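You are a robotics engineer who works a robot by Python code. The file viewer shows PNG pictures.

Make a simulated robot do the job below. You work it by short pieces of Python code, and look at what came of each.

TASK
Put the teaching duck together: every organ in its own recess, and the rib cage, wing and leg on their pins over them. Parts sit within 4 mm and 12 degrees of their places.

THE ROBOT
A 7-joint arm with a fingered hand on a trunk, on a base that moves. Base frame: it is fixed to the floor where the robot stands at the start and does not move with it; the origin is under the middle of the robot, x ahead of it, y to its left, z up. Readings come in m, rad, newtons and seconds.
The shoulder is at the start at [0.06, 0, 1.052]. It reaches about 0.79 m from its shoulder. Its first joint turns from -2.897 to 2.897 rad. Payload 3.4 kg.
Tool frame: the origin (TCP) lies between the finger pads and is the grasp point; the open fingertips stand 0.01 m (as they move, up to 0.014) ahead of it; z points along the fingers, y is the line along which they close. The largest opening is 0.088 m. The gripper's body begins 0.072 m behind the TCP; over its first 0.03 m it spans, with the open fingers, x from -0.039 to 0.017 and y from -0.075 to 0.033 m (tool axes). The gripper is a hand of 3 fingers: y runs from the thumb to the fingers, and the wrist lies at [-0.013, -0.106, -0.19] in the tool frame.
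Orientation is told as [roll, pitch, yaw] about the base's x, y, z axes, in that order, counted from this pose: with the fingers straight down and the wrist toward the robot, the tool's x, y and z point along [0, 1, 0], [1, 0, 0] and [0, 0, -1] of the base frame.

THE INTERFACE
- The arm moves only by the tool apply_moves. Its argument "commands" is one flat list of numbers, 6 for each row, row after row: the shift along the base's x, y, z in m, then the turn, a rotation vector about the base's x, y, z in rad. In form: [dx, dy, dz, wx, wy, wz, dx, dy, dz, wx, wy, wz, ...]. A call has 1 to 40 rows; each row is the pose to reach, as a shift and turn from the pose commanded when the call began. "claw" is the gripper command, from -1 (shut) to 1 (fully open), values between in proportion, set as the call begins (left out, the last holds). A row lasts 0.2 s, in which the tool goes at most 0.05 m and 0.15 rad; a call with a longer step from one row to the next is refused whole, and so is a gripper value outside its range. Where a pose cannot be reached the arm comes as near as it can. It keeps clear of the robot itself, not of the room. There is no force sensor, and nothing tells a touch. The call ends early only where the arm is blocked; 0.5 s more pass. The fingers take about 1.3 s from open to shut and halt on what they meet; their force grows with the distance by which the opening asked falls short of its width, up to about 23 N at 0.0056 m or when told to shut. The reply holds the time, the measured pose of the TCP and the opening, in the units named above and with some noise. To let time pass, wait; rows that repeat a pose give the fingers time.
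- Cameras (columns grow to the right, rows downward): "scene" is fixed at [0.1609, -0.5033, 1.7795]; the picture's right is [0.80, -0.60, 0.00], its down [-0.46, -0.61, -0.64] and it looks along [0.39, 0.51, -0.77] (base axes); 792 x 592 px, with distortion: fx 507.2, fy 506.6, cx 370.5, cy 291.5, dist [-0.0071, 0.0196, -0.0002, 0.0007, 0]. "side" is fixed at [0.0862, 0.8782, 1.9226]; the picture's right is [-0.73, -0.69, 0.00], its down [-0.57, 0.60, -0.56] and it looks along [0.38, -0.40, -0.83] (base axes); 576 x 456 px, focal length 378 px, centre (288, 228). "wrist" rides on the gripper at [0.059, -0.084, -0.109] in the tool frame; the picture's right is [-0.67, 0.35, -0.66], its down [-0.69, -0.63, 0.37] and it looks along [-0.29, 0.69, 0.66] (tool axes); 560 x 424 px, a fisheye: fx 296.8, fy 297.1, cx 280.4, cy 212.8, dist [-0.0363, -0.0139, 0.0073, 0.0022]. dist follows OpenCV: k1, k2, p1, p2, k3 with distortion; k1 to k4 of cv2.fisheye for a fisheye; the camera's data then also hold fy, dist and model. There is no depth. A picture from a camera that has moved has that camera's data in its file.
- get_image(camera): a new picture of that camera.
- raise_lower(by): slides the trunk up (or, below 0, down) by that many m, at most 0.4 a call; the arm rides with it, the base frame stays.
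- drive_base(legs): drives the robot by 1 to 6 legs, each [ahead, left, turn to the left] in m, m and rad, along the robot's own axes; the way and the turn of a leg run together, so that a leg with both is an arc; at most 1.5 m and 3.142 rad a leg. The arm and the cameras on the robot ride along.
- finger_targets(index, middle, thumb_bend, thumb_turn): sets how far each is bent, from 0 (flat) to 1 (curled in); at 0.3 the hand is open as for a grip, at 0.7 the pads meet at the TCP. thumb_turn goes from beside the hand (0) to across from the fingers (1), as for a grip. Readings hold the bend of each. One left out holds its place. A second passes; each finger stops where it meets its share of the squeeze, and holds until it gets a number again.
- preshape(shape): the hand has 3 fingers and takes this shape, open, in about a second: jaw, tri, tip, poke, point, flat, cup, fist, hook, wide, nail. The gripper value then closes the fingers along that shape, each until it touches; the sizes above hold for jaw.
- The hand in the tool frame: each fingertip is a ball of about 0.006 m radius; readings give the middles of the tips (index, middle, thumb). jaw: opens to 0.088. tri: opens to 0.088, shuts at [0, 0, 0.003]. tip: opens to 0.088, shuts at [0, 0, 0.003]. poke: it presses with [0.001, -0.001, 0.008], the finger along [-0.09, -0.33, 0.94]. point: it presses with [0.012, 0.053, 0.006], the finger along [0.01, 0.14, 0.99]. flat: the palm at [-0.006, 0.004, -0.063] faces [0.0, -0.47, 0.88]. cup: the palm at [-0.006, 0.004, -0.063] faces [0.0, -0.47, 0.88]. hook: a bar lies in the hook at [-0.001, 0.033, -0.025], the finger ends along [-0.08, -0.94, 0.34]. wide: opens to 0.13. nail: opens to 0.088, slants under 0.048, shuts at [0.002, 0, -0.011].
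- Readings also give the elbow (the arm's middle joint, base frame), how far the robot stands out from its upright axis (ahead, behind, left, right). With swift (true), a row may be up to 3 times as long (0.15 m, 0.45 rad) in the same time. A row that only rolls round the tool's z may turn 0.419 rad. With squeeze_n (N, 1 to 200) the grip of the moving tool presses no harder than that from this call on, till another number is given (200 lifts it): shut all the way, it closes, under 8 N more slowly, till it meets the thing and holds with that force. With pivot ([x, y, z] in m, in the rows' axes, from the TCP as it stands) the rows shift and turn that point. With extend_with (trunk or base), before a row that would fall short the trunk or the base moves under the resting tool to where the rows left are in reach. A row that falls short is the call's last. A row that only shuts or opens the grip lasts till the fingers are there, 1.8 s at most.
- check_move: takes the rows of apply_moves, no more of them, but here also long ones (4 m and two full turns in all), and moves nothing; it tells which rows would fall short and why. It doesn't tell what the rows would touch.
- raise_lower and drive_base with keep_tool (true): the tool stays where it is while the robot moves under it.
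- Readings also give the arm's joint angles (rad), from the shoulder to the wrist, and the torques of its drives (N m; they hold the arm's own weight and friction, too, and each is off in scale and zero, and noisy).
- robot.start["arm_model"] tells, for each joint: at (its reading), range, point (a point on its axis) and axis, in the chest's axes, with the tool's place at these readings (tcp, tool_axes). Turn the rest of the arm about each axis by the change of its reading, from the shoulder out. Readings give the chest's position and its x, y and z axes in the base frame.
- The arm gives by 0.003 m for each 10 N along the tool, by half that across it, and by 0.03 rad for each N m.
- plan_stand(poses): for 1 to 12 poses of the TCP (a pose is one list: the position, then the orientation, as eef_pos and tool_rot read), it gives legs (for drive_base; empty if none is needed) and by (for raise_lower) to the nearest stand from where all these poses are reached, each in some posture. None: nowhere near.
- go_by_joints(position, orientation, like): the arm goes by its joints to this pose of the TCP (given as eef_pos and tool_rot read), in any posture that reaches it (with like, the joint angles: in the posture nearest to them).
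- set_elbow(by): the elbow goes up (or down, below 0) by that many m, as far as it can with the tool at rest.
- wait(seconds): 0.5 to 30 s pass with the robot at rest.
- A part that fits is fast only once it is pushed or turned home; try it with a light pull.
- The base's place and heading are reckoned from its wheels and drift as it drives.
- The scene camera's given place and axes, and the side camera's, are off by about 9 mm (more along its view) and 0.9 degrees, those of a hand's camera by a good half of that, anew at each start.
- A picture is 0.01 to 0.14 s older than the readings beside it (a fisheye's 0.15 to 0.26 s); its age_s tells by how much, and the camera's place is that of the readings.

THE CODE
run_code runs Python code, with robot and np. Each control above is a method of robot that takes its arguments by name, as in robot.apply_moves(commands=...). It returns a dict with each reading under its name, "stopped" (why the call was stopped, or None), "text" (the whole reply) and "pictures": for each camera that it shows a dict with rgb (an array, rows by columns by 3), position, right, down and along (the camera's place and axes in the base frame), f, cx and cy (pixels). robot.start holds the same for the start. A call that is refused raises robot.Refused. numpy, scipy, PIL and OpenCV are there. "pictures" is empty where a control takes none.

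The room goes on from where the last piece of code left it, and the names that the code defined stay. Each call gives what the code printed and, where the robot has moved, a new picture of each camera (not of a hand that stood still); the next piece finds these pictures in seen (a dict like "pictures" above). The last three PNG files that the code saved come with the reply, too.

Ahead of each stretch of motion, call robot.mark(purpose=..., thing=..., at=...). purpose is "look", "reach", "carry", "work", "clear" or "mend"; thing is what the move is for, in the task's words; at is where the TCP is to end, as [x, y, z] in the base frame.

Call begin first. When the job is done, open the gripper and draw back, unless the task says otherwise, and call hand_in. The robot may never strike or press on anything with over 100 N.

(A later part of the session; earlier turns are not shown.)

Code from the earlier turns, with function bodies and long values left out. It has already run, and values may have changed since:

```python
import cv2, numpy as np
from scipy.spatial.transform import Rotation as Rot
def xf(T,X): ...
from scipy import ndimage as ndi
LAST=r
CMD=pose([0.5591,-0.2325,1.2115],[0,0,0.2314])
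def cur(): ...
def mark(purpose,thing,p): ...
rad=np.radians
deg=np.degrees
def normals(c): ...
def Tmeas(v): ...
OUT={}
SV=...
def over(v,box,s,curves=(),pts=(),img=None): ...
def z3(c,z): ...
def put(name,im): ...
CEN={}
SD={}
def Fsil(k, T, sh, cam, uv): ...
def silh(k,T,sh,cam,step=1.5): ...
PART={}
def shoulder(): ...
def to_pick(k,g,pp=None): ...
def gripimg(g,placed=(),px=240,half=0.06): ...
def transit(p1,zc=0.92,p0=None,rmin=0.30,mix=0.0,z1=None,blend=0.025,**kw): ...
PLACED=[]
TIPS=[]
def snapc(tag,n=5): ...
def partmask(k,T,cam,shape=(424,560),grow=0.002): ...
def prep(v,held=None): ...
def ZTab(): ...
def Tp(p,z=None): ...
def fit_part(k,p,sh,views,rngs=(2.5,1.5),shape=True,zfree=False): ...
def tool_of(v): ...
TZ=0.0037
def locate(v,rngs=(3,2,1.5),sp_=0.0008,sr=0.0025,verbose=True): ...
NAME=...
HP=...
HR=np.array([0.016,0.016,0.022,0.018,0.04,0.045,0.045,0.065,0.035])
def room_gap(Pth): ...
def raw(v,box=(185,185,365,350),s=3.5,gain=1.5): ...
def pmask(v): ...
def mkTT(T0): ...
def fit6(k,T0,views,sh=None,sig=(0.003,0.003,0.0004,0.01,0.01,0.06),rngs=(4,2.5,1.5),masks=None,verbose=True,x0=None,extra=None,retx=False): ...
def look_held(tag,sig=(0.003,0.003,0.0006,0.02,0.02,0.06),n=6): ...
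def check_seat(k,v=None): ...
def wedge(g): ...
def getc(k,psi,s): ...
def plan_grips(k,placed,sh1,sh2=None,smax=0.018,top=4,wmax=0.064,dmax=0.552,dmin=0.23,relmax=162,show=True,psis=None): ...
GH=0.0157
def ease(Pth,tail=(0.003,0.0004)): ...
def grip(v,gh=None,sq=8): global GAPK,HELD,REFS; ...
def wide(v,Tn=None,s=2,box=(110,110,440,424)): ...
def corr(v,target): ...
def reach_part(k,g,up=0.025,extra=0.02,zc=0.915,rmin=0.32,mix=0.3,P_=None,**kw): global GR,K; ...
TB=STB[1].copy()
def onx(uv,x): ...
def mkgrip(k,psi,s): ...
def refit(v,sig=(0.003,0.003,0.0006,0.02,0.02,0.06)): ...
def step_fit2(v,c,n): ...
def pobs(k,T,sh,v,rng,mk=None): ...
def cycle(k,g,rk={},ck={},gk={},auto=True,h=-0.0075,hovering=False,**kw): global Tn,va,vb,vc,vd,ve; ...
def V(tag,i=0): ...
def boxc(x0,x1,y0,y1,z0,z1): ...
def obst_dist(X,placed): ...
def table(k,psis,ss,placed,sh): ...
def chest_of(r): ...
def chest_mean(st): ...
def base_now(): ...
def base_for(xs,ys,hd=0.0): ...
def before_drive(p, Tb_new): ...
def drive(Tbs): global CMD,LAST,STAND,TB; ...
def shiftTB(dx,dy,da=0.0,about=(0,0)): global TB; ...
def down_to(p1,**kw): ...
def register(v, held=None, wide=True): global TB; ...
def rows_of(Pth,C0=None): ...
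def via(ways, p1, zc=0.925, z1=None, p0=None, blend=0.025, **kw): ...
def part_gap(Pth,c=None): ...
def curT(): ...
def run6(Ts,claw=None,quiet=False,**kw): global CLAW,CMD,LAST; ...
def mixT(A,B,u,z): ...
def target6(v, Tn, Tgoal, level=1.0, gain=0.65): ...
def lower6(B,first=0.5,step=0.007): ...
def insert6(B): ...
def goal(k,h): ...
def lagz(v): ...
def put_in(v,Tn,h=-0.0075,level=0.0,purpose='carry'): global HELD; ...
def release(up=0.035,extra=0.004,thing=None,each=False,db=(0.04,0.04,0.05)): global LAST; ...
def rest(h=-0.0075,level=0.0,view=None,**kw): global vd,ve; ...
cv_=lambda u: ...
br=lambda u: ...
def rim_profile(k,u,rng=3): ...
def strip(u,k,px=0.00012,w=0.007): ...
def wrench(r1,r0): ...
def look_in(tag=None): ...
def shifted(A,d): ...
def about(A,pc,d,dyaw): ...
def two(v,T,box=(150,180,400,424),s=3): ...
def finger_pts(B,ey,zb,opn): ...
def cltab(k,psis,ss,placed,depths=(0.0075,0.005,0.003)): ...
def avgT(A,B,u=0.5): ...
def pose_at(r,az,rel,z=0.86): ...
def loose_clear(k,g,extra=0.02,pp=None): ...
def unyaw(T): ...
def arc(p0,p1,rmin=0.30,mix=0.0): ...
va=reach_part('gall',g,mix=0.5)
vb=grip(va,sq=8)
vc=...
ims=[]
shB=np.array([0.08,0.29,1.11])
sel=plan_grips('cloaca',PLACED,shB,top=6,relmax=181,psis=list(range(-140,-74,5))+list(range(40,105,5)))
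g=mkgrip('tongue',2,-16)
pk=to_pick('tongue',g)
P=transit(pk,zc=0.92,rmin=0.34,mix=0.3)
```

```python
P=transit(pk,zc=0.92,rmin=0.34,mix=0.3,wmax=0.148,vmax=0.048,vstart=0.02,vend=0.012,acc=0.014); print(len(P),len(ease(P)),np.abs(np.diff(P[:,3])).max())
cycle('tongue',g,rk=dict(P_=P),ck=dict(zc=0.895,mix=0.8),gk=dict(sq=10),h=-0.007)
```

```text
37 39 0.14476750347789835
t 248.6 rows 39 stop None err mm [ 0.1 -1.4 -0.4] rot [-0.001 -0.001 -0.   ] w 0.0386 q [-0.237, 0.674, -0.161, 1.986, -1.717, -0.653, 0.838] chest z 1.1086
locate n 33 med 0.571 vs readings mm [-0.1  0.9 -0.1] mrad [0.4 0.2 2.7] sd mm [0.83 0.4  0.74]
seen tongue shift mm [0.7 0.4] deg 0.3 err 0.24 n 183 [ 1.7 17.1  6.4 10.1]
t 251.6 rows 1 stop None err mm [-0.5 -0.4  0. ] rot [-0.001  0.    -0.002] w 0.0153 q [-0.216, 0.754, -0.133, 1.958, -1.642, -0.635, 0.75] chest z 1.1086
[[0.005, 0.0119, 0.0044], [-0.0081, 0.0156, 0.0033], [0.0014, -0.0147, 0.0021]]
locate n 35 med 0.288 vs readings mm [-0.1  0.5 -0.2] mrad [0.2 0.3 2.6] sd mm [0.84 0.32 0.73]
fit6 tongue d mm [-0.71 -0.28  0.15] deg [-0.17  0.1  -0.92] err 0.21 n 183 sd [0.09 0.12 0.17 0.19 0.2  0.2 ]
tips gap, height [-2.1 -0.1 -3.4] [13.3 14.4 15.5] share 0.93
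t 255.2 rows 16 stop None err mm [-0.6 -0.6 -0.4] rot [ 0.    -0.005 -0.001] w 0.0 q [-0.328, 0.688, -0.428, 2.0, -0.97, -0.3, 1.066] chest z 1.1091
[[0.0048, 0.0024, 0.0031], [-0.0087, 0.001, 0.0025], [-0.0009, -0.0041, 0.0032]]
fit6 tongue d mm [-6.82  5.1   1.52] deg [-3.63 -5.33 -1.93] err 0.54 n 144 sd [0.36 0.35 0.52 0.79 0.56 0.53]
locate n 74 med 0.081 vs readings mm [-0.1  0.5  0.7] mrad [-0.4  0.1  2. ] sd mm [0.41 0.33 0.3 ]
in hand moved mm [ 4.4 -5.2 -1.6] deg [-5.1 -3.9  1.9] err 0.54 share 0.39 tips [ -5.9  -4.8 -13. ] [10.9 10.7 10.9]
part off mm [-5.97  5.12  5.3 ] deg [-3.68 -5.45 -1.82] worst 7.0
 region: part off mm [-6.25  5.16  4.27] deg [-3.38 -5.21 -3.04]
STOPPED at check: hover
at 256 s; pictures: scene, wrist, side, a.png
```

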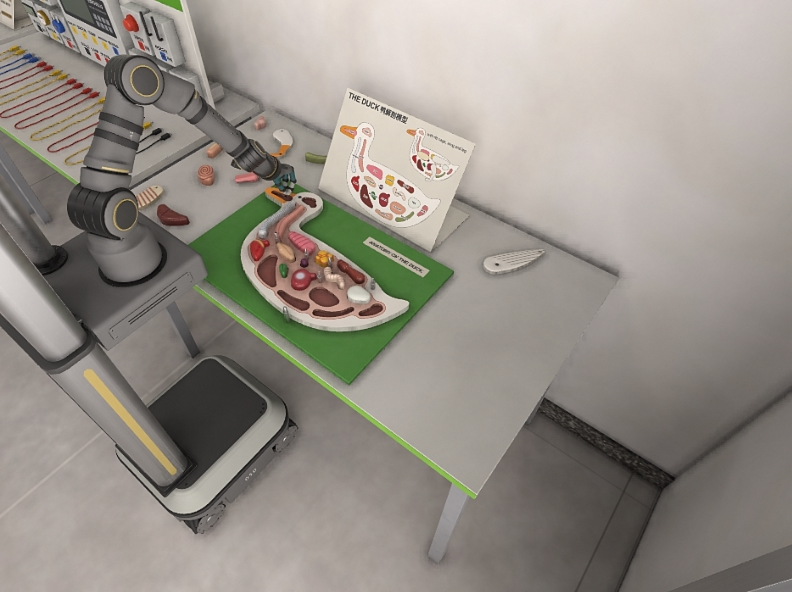

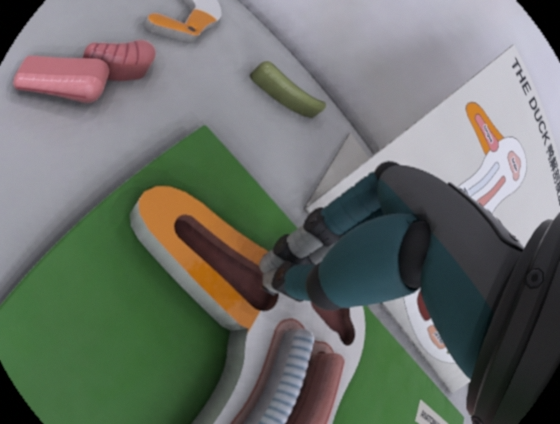

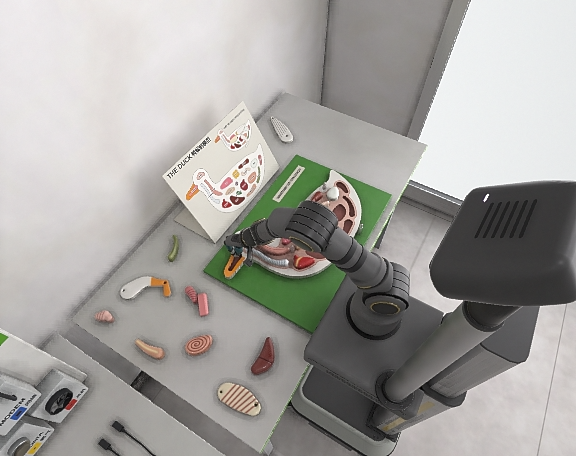

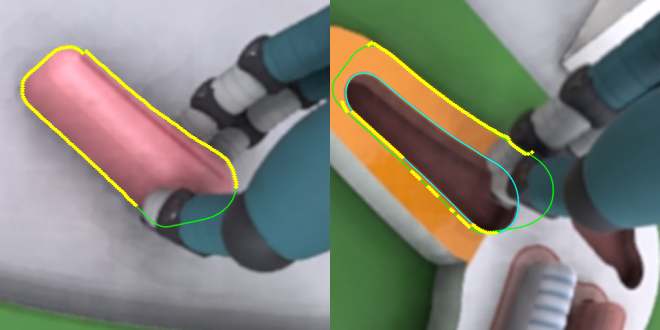

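```python
v=vc
im=over(v,(0,10,200,140),6,[(silh('cloaca',Tp(PART['cloaca']['p']),PART['cloaca']['sh'],v['cam'])[0],(0,255,0),True)],img=np.clip(v['img']*1.2,0,255).astype(np.uint8))
s=seen['side']['rgb']; sc=seen['scene']['rgb']
put('a.png',im); put('b.png',np.hstack([cv2.resize(s[270:340,160:240],None,fx=8,fy=8,interpolation=cv2.INTER_CUBIC),cv2.resize(sc[140:210,205:285],None,fx=8,fy=8,interpolation=cv2.INTER_CUBIC)]))
put('c.png',np.hstack([raw(vb,(150,170,370,370),3.5,1.2),raw(va,(130,170,350,370),3.5,1.2)]))
print(cur())
```

```text
[0.3689 0.217  0.8544 0.049 ]
at 256 s; pictures: a.png, b.png, c.png
```

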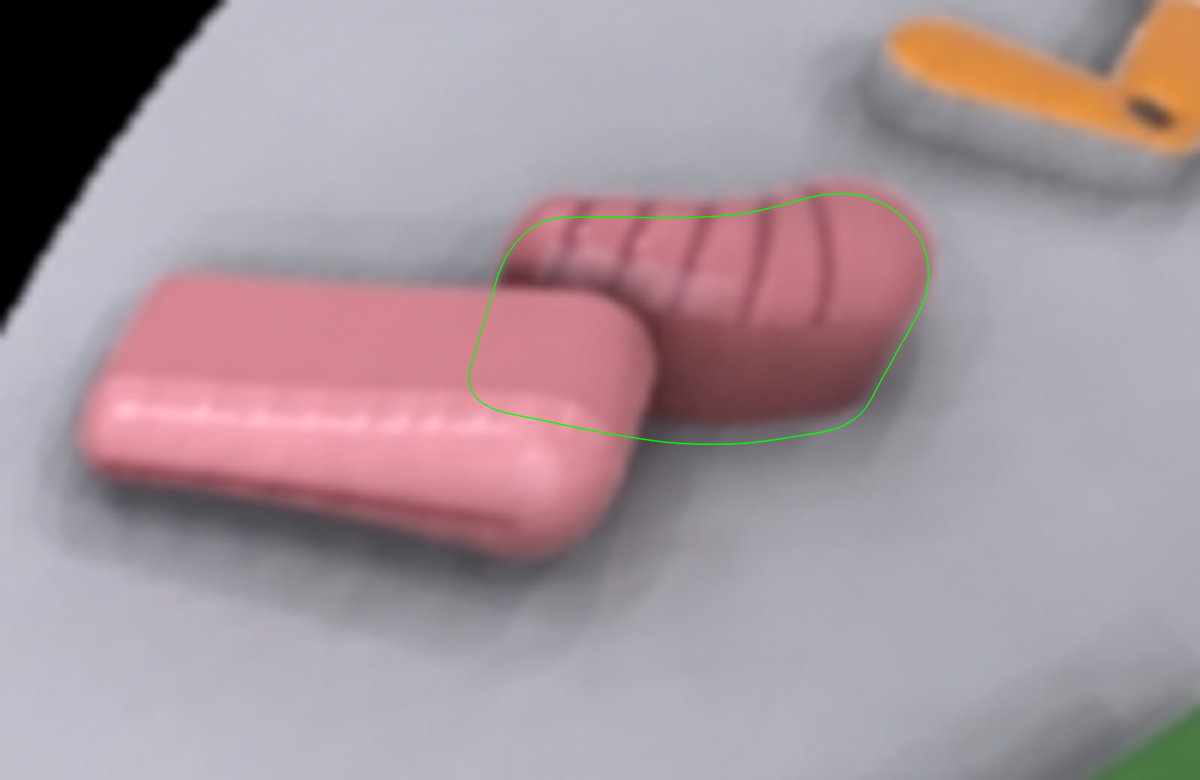

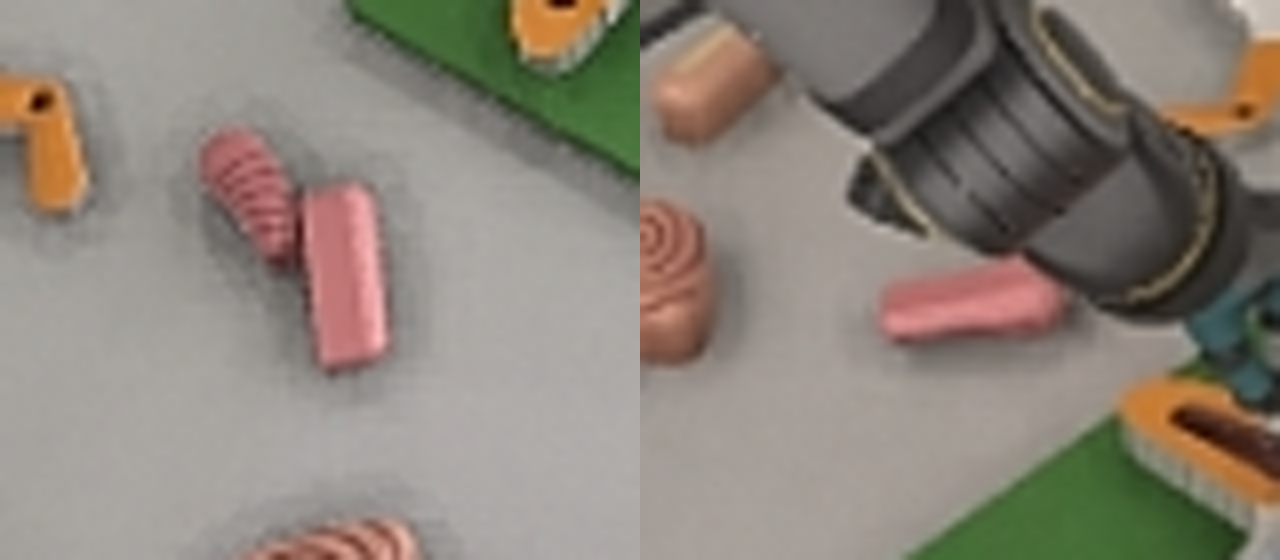

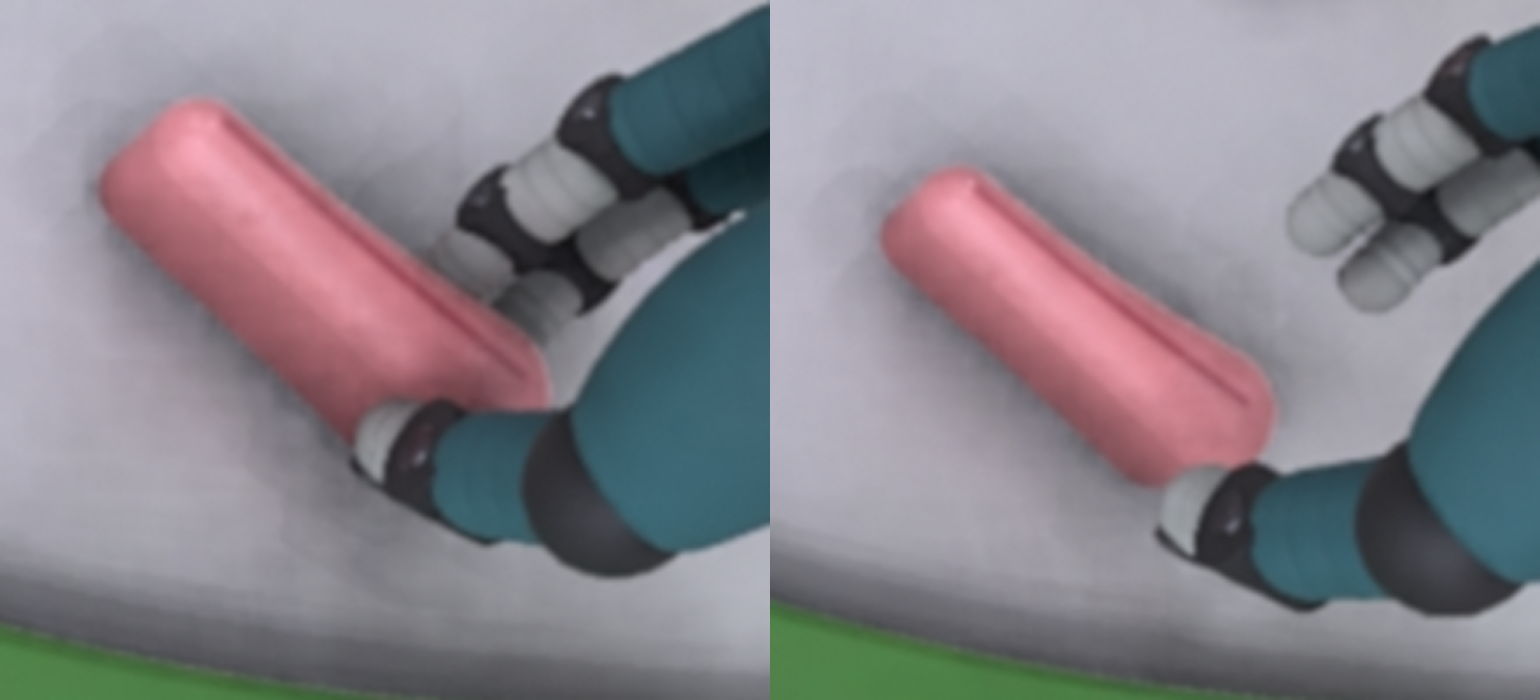

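```python
print(PART['tongue'],[ (s.keys()) for s in SV][:1]); c=OUT['tongue']-CEN['tongue']; print(c.min(0),c.max(0))
for y in np.arange(-0.028,0.045,0.006):
    xs=np.arange(-0.02,0.02,0.0001); ins=xs[SD['tongue'](np.c_[xs,np.full(len(xs),y)])+0.0015<0]; print('%.0f: %.1f %.1f'%(y*1e3,ins.min()*1e3,ins.max()*1e3) if len(ins) else '',end=' | ')
def gp(cam,uv,z): d=cam.ray(np.array([uv],float))[0]; return cam.C+d*(z-cam.C[2])/d[2]
print()
print('thin end',gp(v['cam'],(125/6,385/6+10),0.807),'big end',gp(v['cam'],(625/6,430/6+10),0.812))
print('side',gp(SV[1]['cam'],(160+350/8-.5,270+365/8-.5),0.81),gp(SV[1]['cam'],(160+340/8-.5,270+185/8-.5),0.812))
```

```text
{'p': array([0.2785, 0.3624, 1.1413]), 'sh': array([0.0017, 0.0171, 0.0064, 0.0101]), 'p0': array([0.2778, 0.362 , 1.1363])} [dict_keys(['tag', 'img', 'rgb', 'cam', 'kind', 'pr', 'extra', 'lin', 'L', 'Gr', 'F0.0', 'F0.5', 'F1.0'])]
[-0.0113 -0.0339] [0.0151 0.0403]
-28: -6.6 11.1 | -22: -8.7 13.4 | -16: -8.7 12.7 | -10: -8.3 10.9 | -4: -8.2 9.4 | 2: -8.2 7.8 | 8: -8.3 6.6 | 14: -8.6 5.5 | 20: -8.8 4.5 | 26: -9.4 3.5 | 32: -9.7 2.8 | 38: -6.2 -0.5 |  | 
thin end [0.3504 0.425  0.807 ] big end [0.3993 0.3791 0.812 ]
side [0.3489 0.4303 0.81  ] [0.3977 0.373  0.812 ]
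at 256 s; pictures: none, as the robot has not moved
```

```python
Fsil0=Fsil
def sdf3(k,sh,P):
    c,h0,a,b=sh[:4]; s=SD[k](P[...,:2])+c; z=P[...,2]
    u=np.maximum(s+a,0)/a; w=np.maximum(z-h0,0)/b; rr=np.hypot(u,w); top=np.where(z>h0,(rr-1)*(a*u*u+b*w*w+1e-9*a)/(u*u+w*w+1e-9),s)
    return np.where((z<0)&(top>0),np.hypot(top,z),np.maximum(top,-z))
def Fsil(k,T,sh,cam,uv):
    if T[2,2]>0.8: return Fsil0(k,T,sh,cam,uv)
    d=cam.ray(uv)@T[:3,:3]; C=(cam.C-T[:3,3])@T[:3,:3]; t0=d@(np.array([0,0,0.013])-C); t=t0[...,None]+np.arange(-0.04,0.0401,0.002)
    f=sdf3(k,sh,C+d[...,None,:]*t[...,None]); tb=np.take_along_axis(t,f.argmin(-1)[...,None],-1)+np.arange(-0.002,0.00201,0.00025)
    return sdf3(k,sh,C+d[...,None,:]*tb[...,None]).min(-1)
def Tlie(x,y,yaw):
    T=np.eye(4); T[:3,:3]=(Rot.from_euler('z',yaw)*Rot.from_euler('y',-np.pi/2)*Rot.from_euler('z',rad(-1.1))).as_matrix(); T[:3,3]=[x,y,ZTab()+0.0091]; return T
shT=PART['tongue']['sh']; TL=Tlie(0.386,0.407,rad(43))
v=snapc('tongue lying'); prep(v); locate(v); v['tm']=v['hm']
mk=pmask(v)
TL1,e,Ob=fit6('tongue',TL,[v],sig=(0.005,0.005,0.0003,0.01,0.01,0.1),rngs=(6,4,2.5,1.5),masks=[mk|(ndi.binary_dilation(partmask('cloaca',Tp(PART['cloaca']['p']),v['cam']),iterations=1))])
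print(TL1[:3,3],deg(np.arctan2(-TL1[0,1],TL1[1,1])))
tm=np.zeros((424,560),np.uint8); cv2.fillPoly(tm,[silh('tongue',TL1,shT,v['cam'])[0].round().astype(np.int32)],1); v['extra']=ndi.binary_dilation(tm>0,iterations=1)
x,e,n=fit_part('cloaca',PART['cloaca']['p'],PART['cloaca']['sh'],[v],(5,2.5,1.5),shape=False); print('cloaca',x[:3],PART['cloaca']['p'],e,n); del v['extra']
im=over(v,(0,10,200,140),5,[(silh('cloaca',Tp(x),x[3:7],v['cam'])[0],(0,255,0),True),(silh('tongue',TL1,shT,v['cam'])[0],(0,255,255),True)],pts=[(Ob[0][1][0],(255,255,0))],img=np.clip(v['img']*1.2,0,255).astype(np.uint8))
vs=dict(rgb=seen['side']['rgb'],cam=SV[1]['cam'])
im2=over(vs,(170,275,235,340),10,[(silh('cloaca',Tp(x),x[3:7],vs['cam'])[0],(0,255,0),True),(silh('tongue',TL1,shT,vs['cam'])[0],(0,255,255),True)])
put('a.png',np.hstack([im,im2])); xcl=x
```

```text
locate n 158 med 0.098 vs readings mm [0.1 0.4 0.8] mrad [ 0.7 -0.4  1.9] sd mm [0.27 0.23 0.28]
fit6 tongue d mm [-0.2  1.9 -0.1] deg [-0.54  0.03 -0.48] err 0.34 n 91 sd [0.25 0.23 0.28 0.33 0.45 0.43]
[0.3858 0.4088 0.8098] 42.51204559856455
cloaca [ 0.4247  0.3937 -0.0092] [0.4222 0.3911 0.0254] 0.21683561834668655 96
at 258 s; pictures: a.png
```

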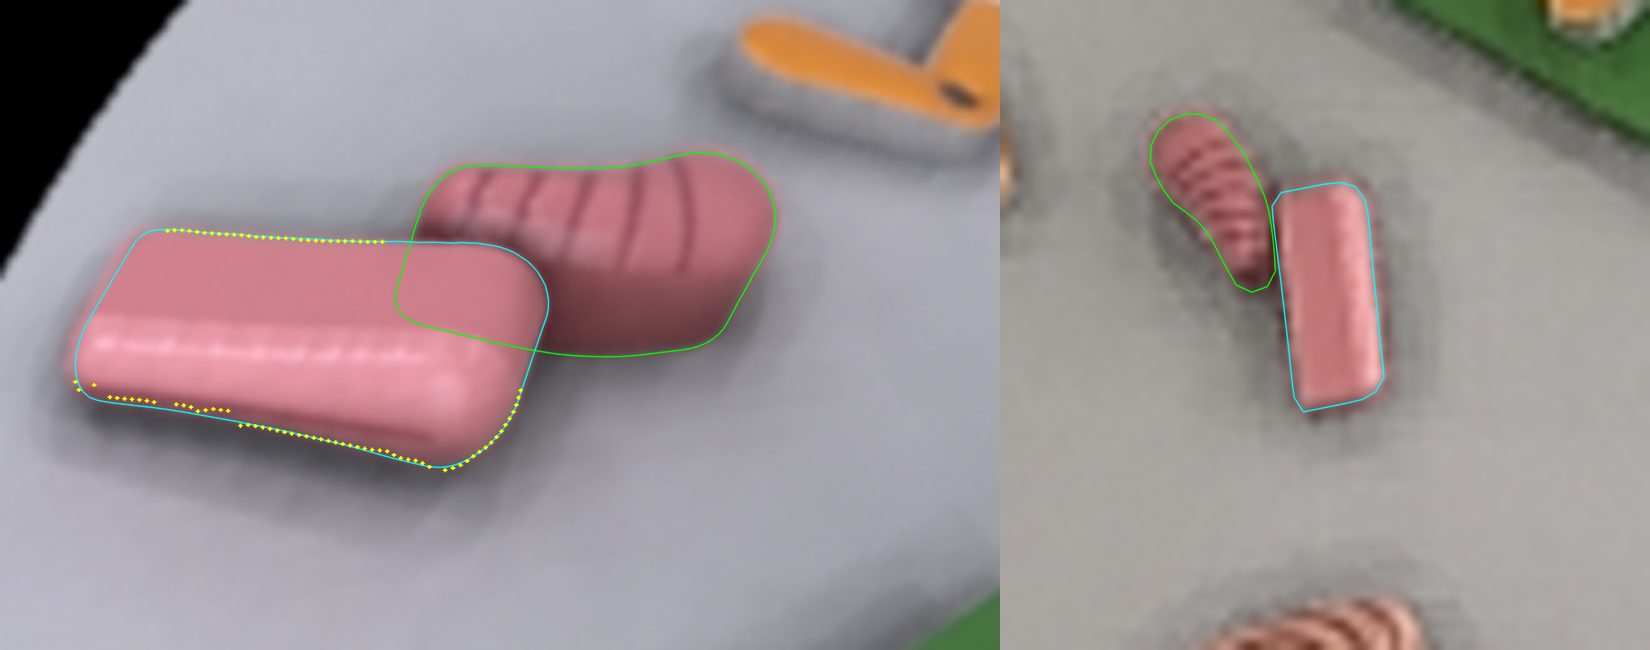

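```python
PART['cloaca']['p']=xcl[:3]
for t in TIPS:
    if t[1]>0.058: print(round(t[0],2),t[1],t[2].round(4).tolist())
E1=np.array([-0.0035,0.0325,0.010]); E2=np.array([0.0024,-0.0212,0.010])
def endgrip(al):
    a=E1; b=E2+[0.002*np.sin(al),0,0]; ey=(b-a)/np.linalg.norm(b-a); xx=np.cross([0,0,1.],ey); xx*=np.sign(xx[0]); ez=-(np.cos(al)*xx+np.sin(al)*np.array([0,0,1.])); ex=np.cross(ey,ez)
    mid=0.5*((a-ey*0.0125)+(b+ey*0.0163)); T=np.eye(4); T[:3,:3]=np.c_[ex,ey,ez]; T[:3,3]=mid-ez*0.0022; return T
TG=endgrip(rad(45)); TIPW=np.array([[0.005,0.0415,0.0025],[-0.009,0.0415,0.003],[0,-0.0415,0.0015]])
TL=TL1.copy(); TL=Tlie(*TL1[:2,3],np.arctan2(-TL1[0,1],TL1[1,1]))
print('tips in part',(xf(TG,TIPW)*1000).round(1),'heights',((xf(TL@TG,TIPW)[:,2]-ZTab())*1000).round(1))
cT=OUT['tongue']-CEN['tongue']; cT=cT-normals(cT)*0.0015; SURF=np.vstack([z3(cT,0),z3(cT,0.017),z3(cT*[0.3,0.9],0.027)])
def slerpT(A,B,u):
    T=mixT(A,B,u,0); T[:3,3]=A[:3,3]+u*(B[:3,3]-A[:3,3]); return T
def roll_path(TL,end=(0.30,0.352,90),n=14):
    y0=np.arctan2(-TL[0,1],TL[1,1]); cc=np.array([0,0,0.011]); c0=xf(TL,cc[None])[0]; out=[]
    t=np.arange(1,n+1); sp=np.minimum(1,np.minimum(t/2.2,(n+0.6-t)/2.2)); us=np.cumsum(sp)/sp.sum()
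    for u in us:
        T=np.eye(4); T[:3,:3]=(Rot.from_euler('z',y0+u*(rad(end[2])-y0))*Rot.from_euler('y',-np.pi/2*(1-u))*Rot.from_euler('z',rad(-1.1)*(1-u))).as_matrix()
        s=1-(1-u)**1.5; c=c0+s*(np.r_[end[:2],0]-c0); T[:3,3]=c-T[:3,:3]@cc
        low=min(xf(T,SURF)[:,2].min(),xf(T@TG,TIPW)[:,2].min()-0.0063); T[2,3]+=ZTab()+0.0008+0.004*min(1,u/0.08,(1-u)/0.08)-low; out.append(T)
    return out
RP=roll_path(TL); Ts=[T@TG for T in RP]; prev=TL@TG
for T in Ts:
    X=xf(T,HP); print(T[:3,3].round(3),'step %.3f %.3f'%(np.linalg.norm(T[:3,3]-prev[:3,3]),Rot.from_matrix(T[:3,:3]@prev[:3,:3].T).magnitude()),'cam',X[8].round(3),'wrist',X[7].round(3),'d %.3f'%np.linalg.norm(X[7]-shoulder())); prev=T
def path6(Ws,blend=0.02,vmax=0.046,wmax=0.138,vend=0.006,vstart=0.01,acc=0.01):
    # rows through 4x4 way poses, corners rounded
    R0=Rot.from_matrix(Ws[0][:3,:3]); k=vmax/wmax; D=[]
    for A,B in zip(Ws[:-1],Ws[1:]):
        L=max(np.linalg.norm(B[:3,3]-A[:3,3]),k*Rot.from_matrix(B[:3,:3]@A[:3,:3].T).magnitude()); m=max(1,int(L/0.001)); D+=[slerpT(A,B,j/m) for j in range(m)]
    D.append(Ws[-1]); q=Rot.from_matrix([T[:3,:3] for T in D]).as_quat()
    for i in range(1,len(q)):
        if q[i]@q[i-1]<0: q[i]*=-1
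    Q=np.c_[[T[:3,3] for T in D],q]; m=min(int(blend/0.001),len(Q)-2)
    if m>1:
        E=np.vstack([2*Q[0]-Q[m:0:-1],Q,2*Q[-1]-Q[-2:-m-2:-1]]); ker=np.ones(2*m+1)/(2*m+1); Q=np.array([np.convolve(E[:,j],ker,'valid') for j in range(7)]).T
    Rq=Rot.from_quat(Q[:,3:]); s=np.r_[0,np.cumsum(np.maximum(np.linalg.norm(np.diff(Q[:,:3],axis=0),axis=1),k*(Rq[1:]*Rq[:-1].inv()).magnitude()))]; Lh=s[-1]
    g=np.linspace(0,Lh,600); vv=np.minimum(vmax,np.minimum(np.sqrt(vstart**2+2*acc*g),np.sqrt(vend**2+2*acc*(Lh-g)))); t=np.r_[0,np.cumsum(np.diff(g)/((vv[1:]+vv[:-1])/2))]; n=max(1,int(np.ceil(t[-1]-1e-6)))
    ss=list(np.interp(np.arange(1,n+1)/n*t[-1],t,g)); ss=ss[:-1]+[Lh-0.0005,Lh]; out=[]
    for x in ss:
        r=np.array([np.interp(x,s,Q[:,j]) for j in range(7)]); T=np.eye(4); T[:3,:3]=Rot.from_quat(r[3:]).as_matrix(); T[:3,3]=r[:3]; out.append(T)
    return out
def chk6(Ts):
    rows=[]
    for T in Ts:
        Tb=TB@T; rows+=list(Tb[:3,3]-CMD[:3,3])+list(Rot.from_matrix(Tb[:3,:3]@CMD[:3,:3].T).as_rotvec())
    return robot.check_move(commands=[float(x) for x in rows])['text']
A=curT(); HOV=shifted(TL@TG,[0,0,0.03]); W1=shifted(A,[0,0,0.035]); W2=shifted(HOV,[0,0,0.045])
AP=path6([A,W1,W2,HOV]); print(len(AP)); print(chk6(AP+[TL@TG]+Ts)[:400])
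```

```text
0.3 0.0582 [[0.0056, 0.035, 0.0046], [-0.0083, 0.0345, 0.0031], [0.0001, -0.0343, 0.0029]]
0.52 0.0684 [[0.0047, 0.0391, 0.0032], [-0.0086, 0.0387, 0.0031], [-0.0007, -0.0403, 0.0029]]
0.34 0.0609 [[0.0046, 0.035, 0.0042], [-0.0089, 0.0348, 0.0038], [0.0001, -0.036, 0.0023]]
0.69 0.0765 [[0.0045, 0.0431, 0.0042], [-0.0095, 0.043, 0.0043], [-0.0008, -0.0442, 0.0029]]
tips in part [[  9.3 -36.9   6.3]
 [ -0.9 -38.3  15.8]
 [ -4.7  45.   10.5]] heights [17.7  7.5  5.3]
[0.37  0.401 0.816] step 0.006 0.065 cam [0.277 0.456 0.933] wrist [0.189 0.391 0.936] d 0.377
[0.362 0.396 0.819] step 0.010 0.131 cam [0.275 0.455 0.939] wrist [0.191 0.386 0.954] d 0.368
[0.353 0.39  0.82 ] step 0.010 0.144 cam [0.272 0.456 0.941] wrist [0.195 0.383 0.969] d 0.364
[0.345 0.385 0.821] step 0.010 0.144 cam [0.268 0.457 0.94 ] wrist [0.198 0.384 0.982] d 0.362
[0.337 0.38  0.821] step 0.009 0.144 cam [0.263 0.46  0.938] wrist [0.201 0.387 0.992] d 0.363
[0.33  0.376 0.822] step 0.009 0.144 cam [0.257 0.463 0.933] wrist [0.203 0.393 0.998] d 0.365
[0.323 0.371 0.822] step 0.008 0.144 cam [0.249 0.466 0.927] wrist [0.204 0.401 1.002] d 0.368
[0.317 0.367 0.822] step 0.008 0.144 cam [0.241 0.469 0.918] wrist [0.204 0.411 1.003] d 0.372
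[0.311 0.364 0.821] step 0.007 0.144 cam [0.231 0.471 0.908] wrist [0.201 0.421 1.   ] d 0.377
[0.306 0.36  0.821] step 0.006 0.144 cam [0.221 0.473 0.896] wrist [0.197 0.433 0.995] d 0.381
[0.301 0.357 0.82 ] step 0.005 0.144 cam [0.21  0.472 0.883] wrist [0.19  0.444 0.986] d 0.385
[0.298 0.355 0.819] step 0.004 0.144 cam [0.199 0.471 0.868] wrist [0.183 0.454 0.975] d 0.389
[0.296 0.354 0.815] step 0.004 0.105 cam [0.192 0.469 0.854] wrist [0.176 0.461 0.962] d 0.394
[0.296 0.354 0.813] step 0.002 0.039 cam [0.19  0.468 0.849] wrist [0.174 0.464 0.957] d 0.396
14
every row is in reach
fingertips at the last pose, as now bent (base frame): [[0.552, 0.666, 0.806], [0.555, 0.657, 0.817], [0.549, 0.661, 0.811]]
at 260 s; pictures: scene, wrist, side
```

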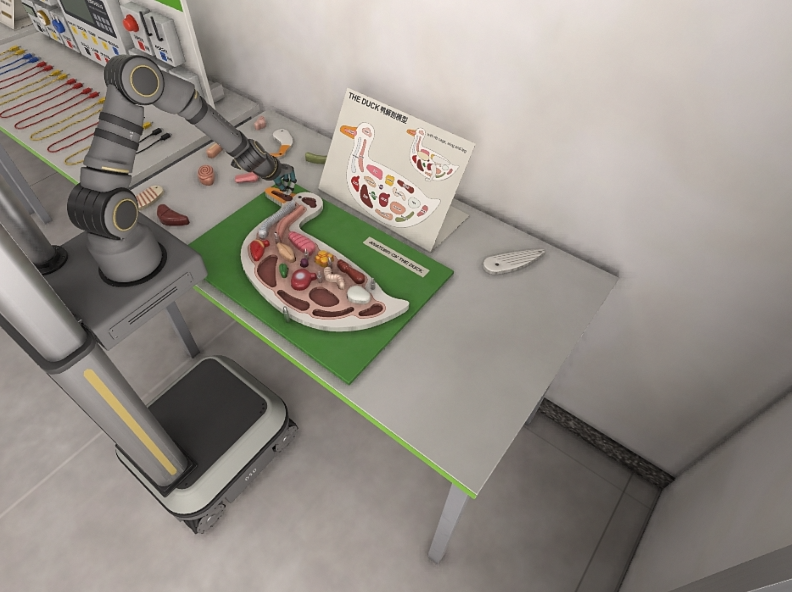

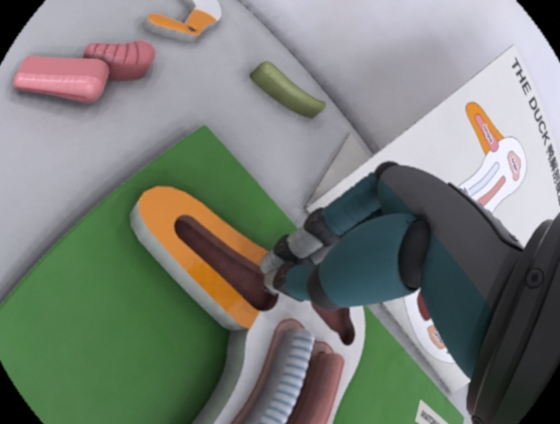

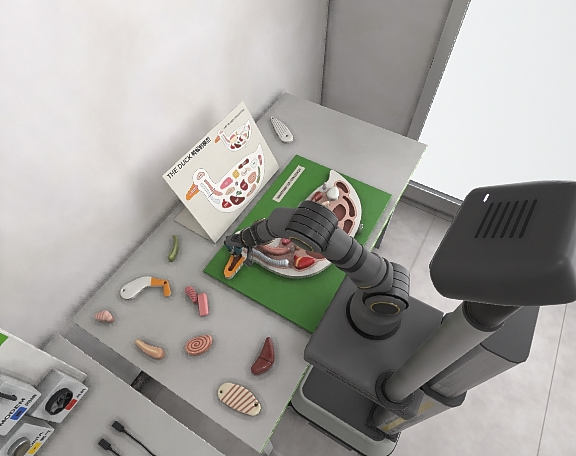

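```python
TIPW=np.array([[0.0048,0.0415,0.0037],[-0.009,0.0415,0.0037],[-0.0003,-0.0415,0.0027]])
def endgrip(al,zc=0.0105):
    a=np.array([-0.0029,0.0450,zc]); b=np.array([0.0027+0.0014,-0.0375,zc]); ey=(b-a)/np.linalg.norm(b-a); xx=np.cross([0,0,1.],ey); xx*=np.sign(xx[0]); ez=-(np.cos(al)*xx+np.sin(al)*np.array([0,0,1.])); ex=np.cross(ey,ez)
    T=np.eye(4); T[:3,:3]=np.c_[ex,ey,ez]; T[:3,3]=0.5*(a+b)-ez*0.0032; return T
TG=endgrip(rad(45))
print('tips in part',(xf(TG,TIPW)*1000).round(1).tolist(),'heights',((xf(TL@TG,TIPW)[:,2]-ZTab())*1000).round(1))
A=curT(); HOV=shifted(TL@TG,[0,0,0.026]); W1=shifted(A,[0,0,0.035]); W2=shifted(HOV,[0,0,0.045])
AP=path6([A,W1,W2,HOV]); print([ (xf(T,HP)[:,2]-HR).min().round(3) for T in AP])
mark('mend',NAME['tongue'],(TL@TG)[:3,3]); r=run6(AP,claw=1.0,squeeze_n=3); print(r['fingertips'],r['joint angles'])
v=snapc('hover tongue lying'); prep(v); locate(v); v['tm']=v['hm']
mk=pmask(v)|ndi.binary_dilation(partmask('cloaca',Tp(PART['cloaca']['p']),v['cam']),iterations=1)
TL1,e,Ob=fit6('tongue',TL,[v],sig=(0.003,0.003,0.001,0.015,0.015,0.05),rngs=(5,3,1.5),masks=[mk])
print('arm off',((tool_of(v)[:3,3]-curT()[:3,3])*1000).round(2),deg(Rot.from_matrix(tool_of(v)[:3,:3]@curT()[:3,:3].T).as_rotvec()).round(2))
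put('a.png',over(v,(130,130,400,400),3,[(silh('tongue',TL1,shT,v['cam'])[0],(0,255,255),True),(silh('cloaca',Tp(PART['cloaca']['p']),PART['cloaca']['sh'],v['cam'])[0],(0,255,0),True)],pts=[(Ob[0][1][0],(255,255,0)),(xf(tool_of(v),v['tips']),(255,0,0))],img=np.clip(v['img']*1.2,0,255).astype(np.uint8)))
```

```text
tips in part [[7.1, -37.3, 6.8], [-2.6, -38.2, 16.5], [-2.8, 45.1, 11.1]] heights [15.5  5.8  7.2]
[np.float64(0.853), np.float64(0.872), np.float64(0.871), np.float64(0.87), np.float64(0.868), np.float64(0.867), np.float64(0.866), np.float64(0.866), np.float64(0.866), np.float64(0.866), np.float64(0.852), np.float64(0.832), np.float64(0.821), np.float64(0.821)]
t 263.1 rows 14 stop None err mm [-1.1  0.4 -1.5] rot [ 0.    -0.002 -0.003] w 0.0866 chest z 1.1084
[[0.0043, 0.0455, 0.003], [-0.0099, 0.0494, 0.0028], [-0.0003, -0.0496, 0.0007]] [-1.115, 1.037, -0.595, 1.998, 0.712, -0.524, 1.283]
locate n 134 med 0.107 vs readings mm [-0.6  0.1  0.9] mrad [-1.5  1.5  1. ] sd mm [0.5  0.64 0.53]
fit6 tongue d mm [-0.87 -0.52 -0.22] deg [ 0.26 -0.38  1.57] err 0.23 n 65 sd [0.69 0.45 0.82 0.55 0.7  0.38]
arm off [-0.98  1.02 -0.71] [-0.03 -0.01 -0.07]
at 263 s; pictures: scene, wrist, side, a.png
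```

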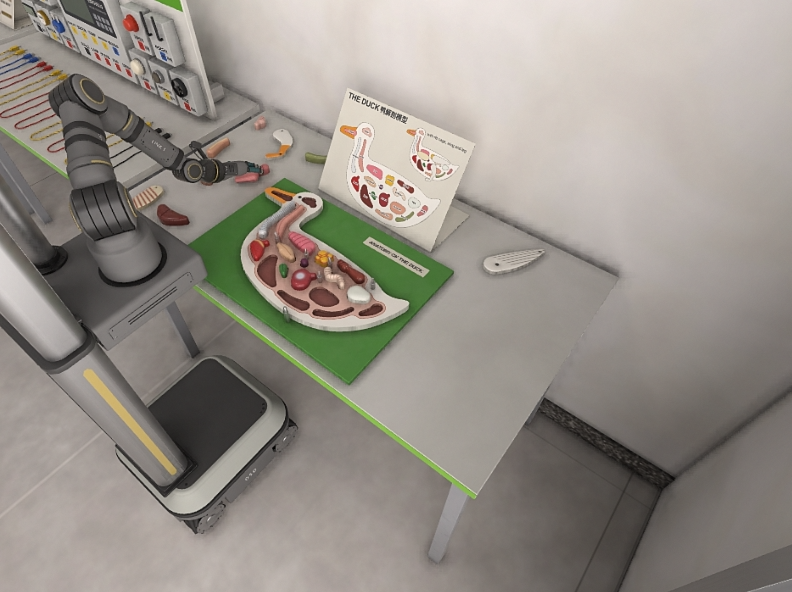

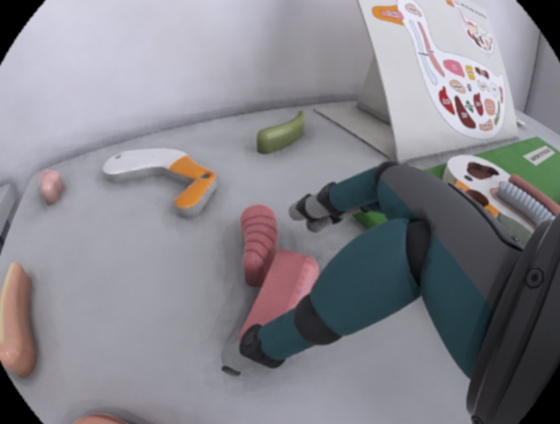

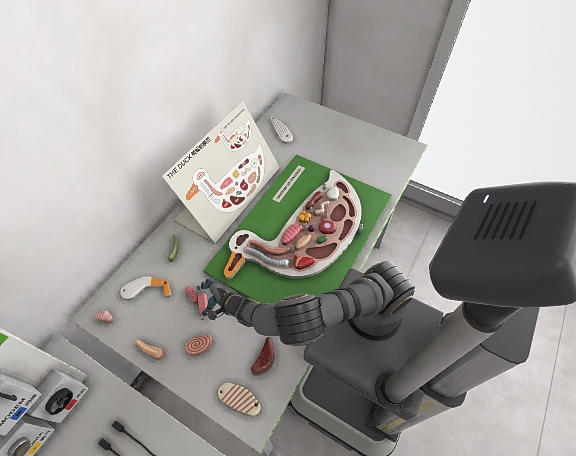

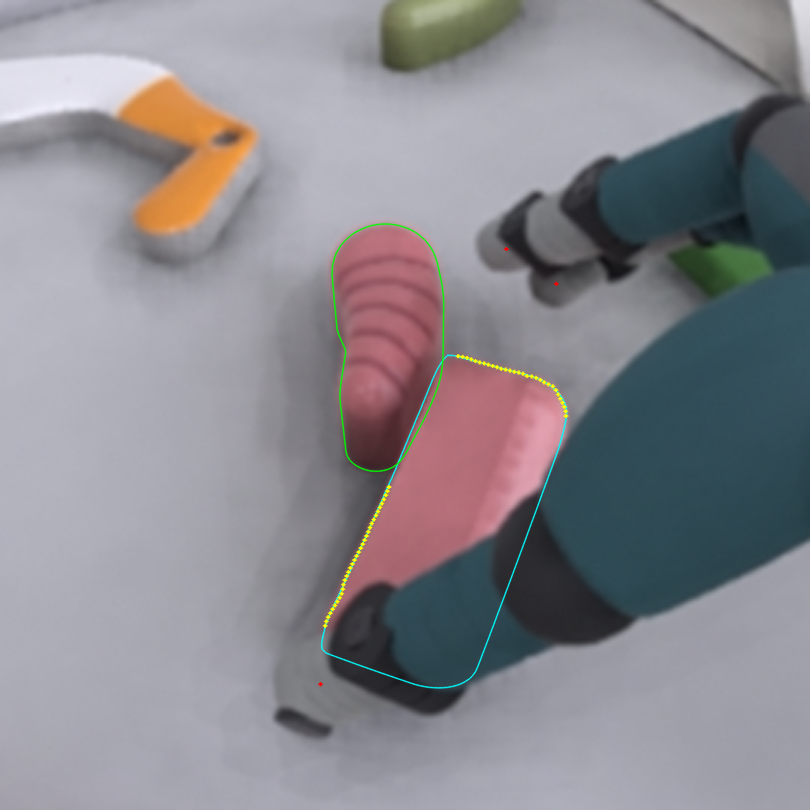

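```python
def endgrip(al,zc=0.0105):
    a=np.array([-0.0032,0.0450,zc]); b=np.array([0.0047,-0.0375,zc]); ey=(b-a)/np.linalg.norm(b-a); xx=np.cross([0,0,1.],ey); xx*=np.sign(xx[0]); ez=-(np.cos(al)*xx+np.sin(al)*np.array([0,0,1.])); ex=np.cross(ey,ez)
    T=np.eye(4); T[:3,:3]=np.c_[ex,ey,ez]; T[:3,3]=0.5*(a+b)-ez*0.0032; return T
TG=endgrip(rad(45)); TL=Tlie(*TL1[:2,3],np.arctan2(-TL1[0,1],TL1[1,1])); off=tool_of(v)[:3,3]-curT()[:3,3]
print('heights',((xf(TL@TG,TIPW)[:,2]-ZTab())*1000).round(1))
OFFT=-off*[0.65,0.65,1]+[0,0,0.0002]; B=shifted(TL@TG,OFFT)
mark('mend',NAME['tongue'],B[:3,3]); r0=LAST; r=run6(lower6(B)); print(wrench(r,r0),r['fingertips'])
u=snapc('at tongue lying'); prep(u); locate(u); print('tips over table',((xf(tool_of(u),TIPW)[:,2]-ZTab())*1000).round(1),'by readings',((xf(np.linalg.inv(TB)@Tmeas(u),TIPW)[:,2]-ZTab())*1000).round(1))
u['tm']=u['hm']; TL2,e,Ob=fit6('tongue',TL,[u],sig=(0.002,0.002,0.001,0.015,0.015,0.03),rngs=(3,1.5),masks=[pmask(u)|ndi.binary_dilation(partmask('cloaca',Tp(PART['cloaca']['p']),u['cam']),iterations=1)])
print('tips in part',(xf(np.linalg.inv(TL2)@tool_of(u),TIPW)*1000).round(1).tolist())
put('a.png',over(u,(150,130,400,400),3,[(silh('tongue',TL2,shT,u['cam'])[0],(0,255,255),True)],pts=[(xf(tool_of(u),u['tips']),(255,0,0))],img=np.clip(u['img']*1.3,0,255).astype(np.uint8)))
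```

```text
heights [16.1  6.4  6.9]
t 264.3 rows 5 stop None err mm [-0.5 -0.4  0. ] rot [-0.001  0.001 -0.001] w 0.0866 chest z 1.1078
(array([ 0.9,  0.7, -1. ]), array([-0.57,  0.05,  0.26, -0.15,  0.13,  0.02, -0.03]), array([ 1.6 , -1.25, -0.63,  0.4 ,  0.22,  0.59])) [[0.0043, 0.0455, 0.003], [-0.0099, 0.0494, 0.0028], [-0.0003, -0.0496, 0.0007]]
locate n 93 med 0.081 vs readings mm [-0.2  0.6  0.3] mrad [-1.7 -0.4  0.7] sd mm [0.46 0.68 0.55]
tips over table [17.2  7.5  7.9] by readings [16.9  7.2  7.7]
fit6 tongue d mm [-0.9   0.33  0.04] deg [-0.43 -1.01 -0.49] err 0.34 n 104 sd [0.28 0.18 0.45 0.42 0.65 0.24]
tips in part [[8.2, -38.4, 5.7], [-1.4, -39.2, 15.6], [-1.2, 44.1, 10.8]]
at 264 s; pictures: scene, wrist, side, a.png
```

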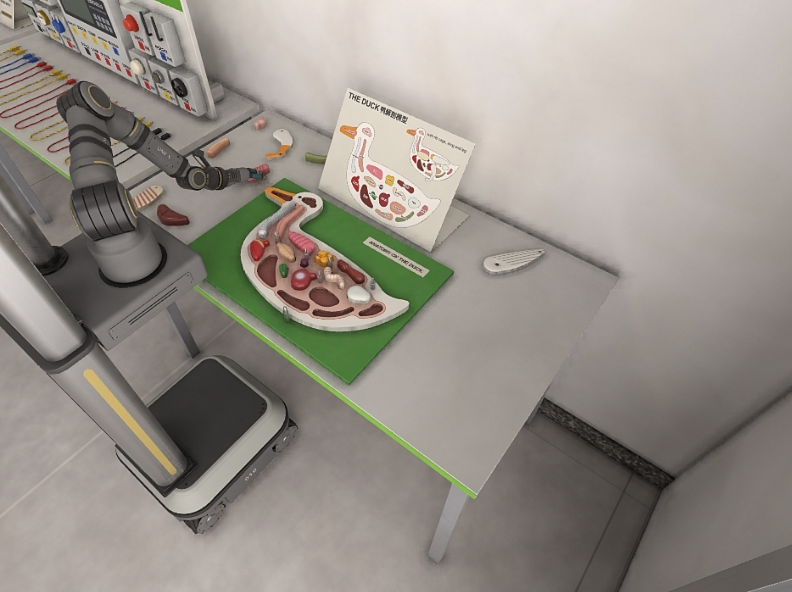

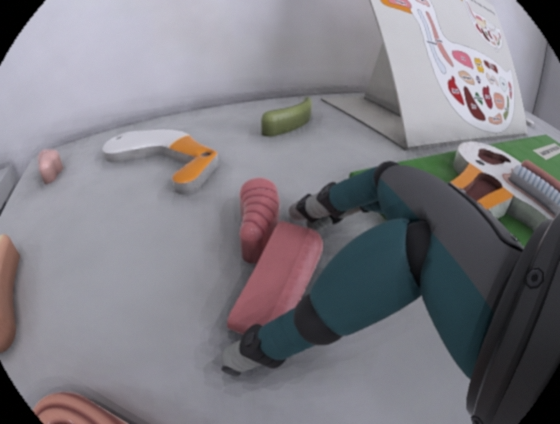

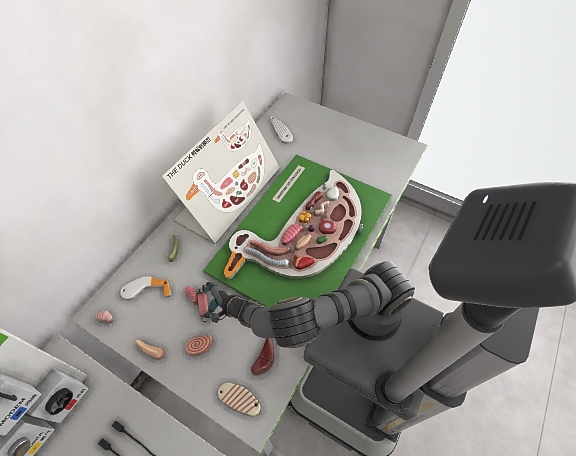

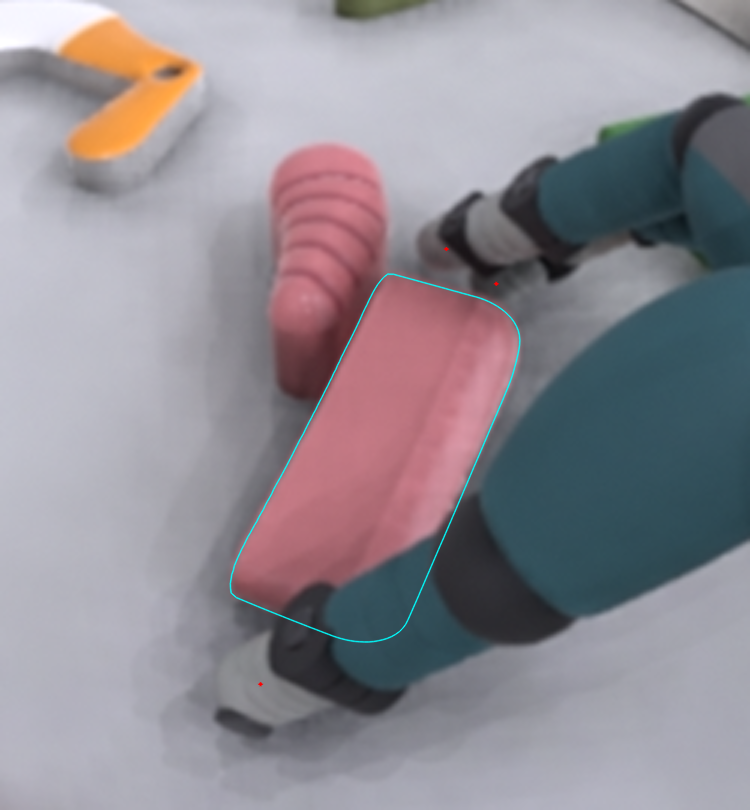

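```python
A=curT(); dz=np.array([0,0,-0.0012])+0.0008*TL[:3,2]; B=shifted(A,dz)
RP=roll_path(TL); Ts=[shifted(T@TG,OFFT*[1,1,0]) for T in RP]; Ts.append(Ts[-1])
mark('mend',NAME['tongue'],Ts[-1][:3,3])
run6([B]); r=run6([B],claw=-1,squeeze_n=3); print(r['fingertips']); w1=robot.get_image(camera='wrist')['pictures']['wrist']['rgb']
assert 0.062<r['width']<0.075
r=run6(Ts); print(r['fingertips']); w2=robot.get_image(camera='wrist')['pictures']['wrist']['rgb']
put('a.png',np.hstack([cv2.resize(np.clip(w[130:400,150:400]*1.3,0,255).astype(np.uint8),None,fx=3,fy=3,interpolation=cv2.INTER_CUBIC) for w in(w1,w2)]))
if r['width']>0.06:
    r=run6([Ts[-1]],claw=1.0); print(r['fingertips'])
```

```text
t 264.8 rows 1 stop None err mm [-1.8  0.1  0.4] rot [-0.001  0.001 -0.001] w 0.0866 chest z 1.1077
t 266.0 rows 1 stop None err mm [ 1.1 -0.3  0. ] rot [-0.002 -0.001 -0.001] w 0.0727 chest z 1.1078
[[0.0044, 0.044, 0.0042], [-0.0093, 0.0382, 0.003], [0.0002, -0.0427, 0.0018]]
t 269.3 rows 15 stop None err mm [-0.4 -0.4 -0.7] rot [-0.003 -0.004 -0.001] w 0.0682 chest z 1.1077
[[0.0044, 0.044, 0.0042], [-0.0089, 0.04, 0.0025], [-0.0001, -0.0403, 0.0027]]
t 274.4 rows 1 stop None err mm [-0.4 -0.3 -0.6] rot [-0.002 -0.004 -0.003] w 0.082 chest z 1.1077
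[[0.005, 0.0487, 0.0016], [-0.0097, 0.0501, 0.0023], [-0.0001, -0.0502, 0.0013]]
at 274 s; pictures: scene, wrist, side, a.png
```

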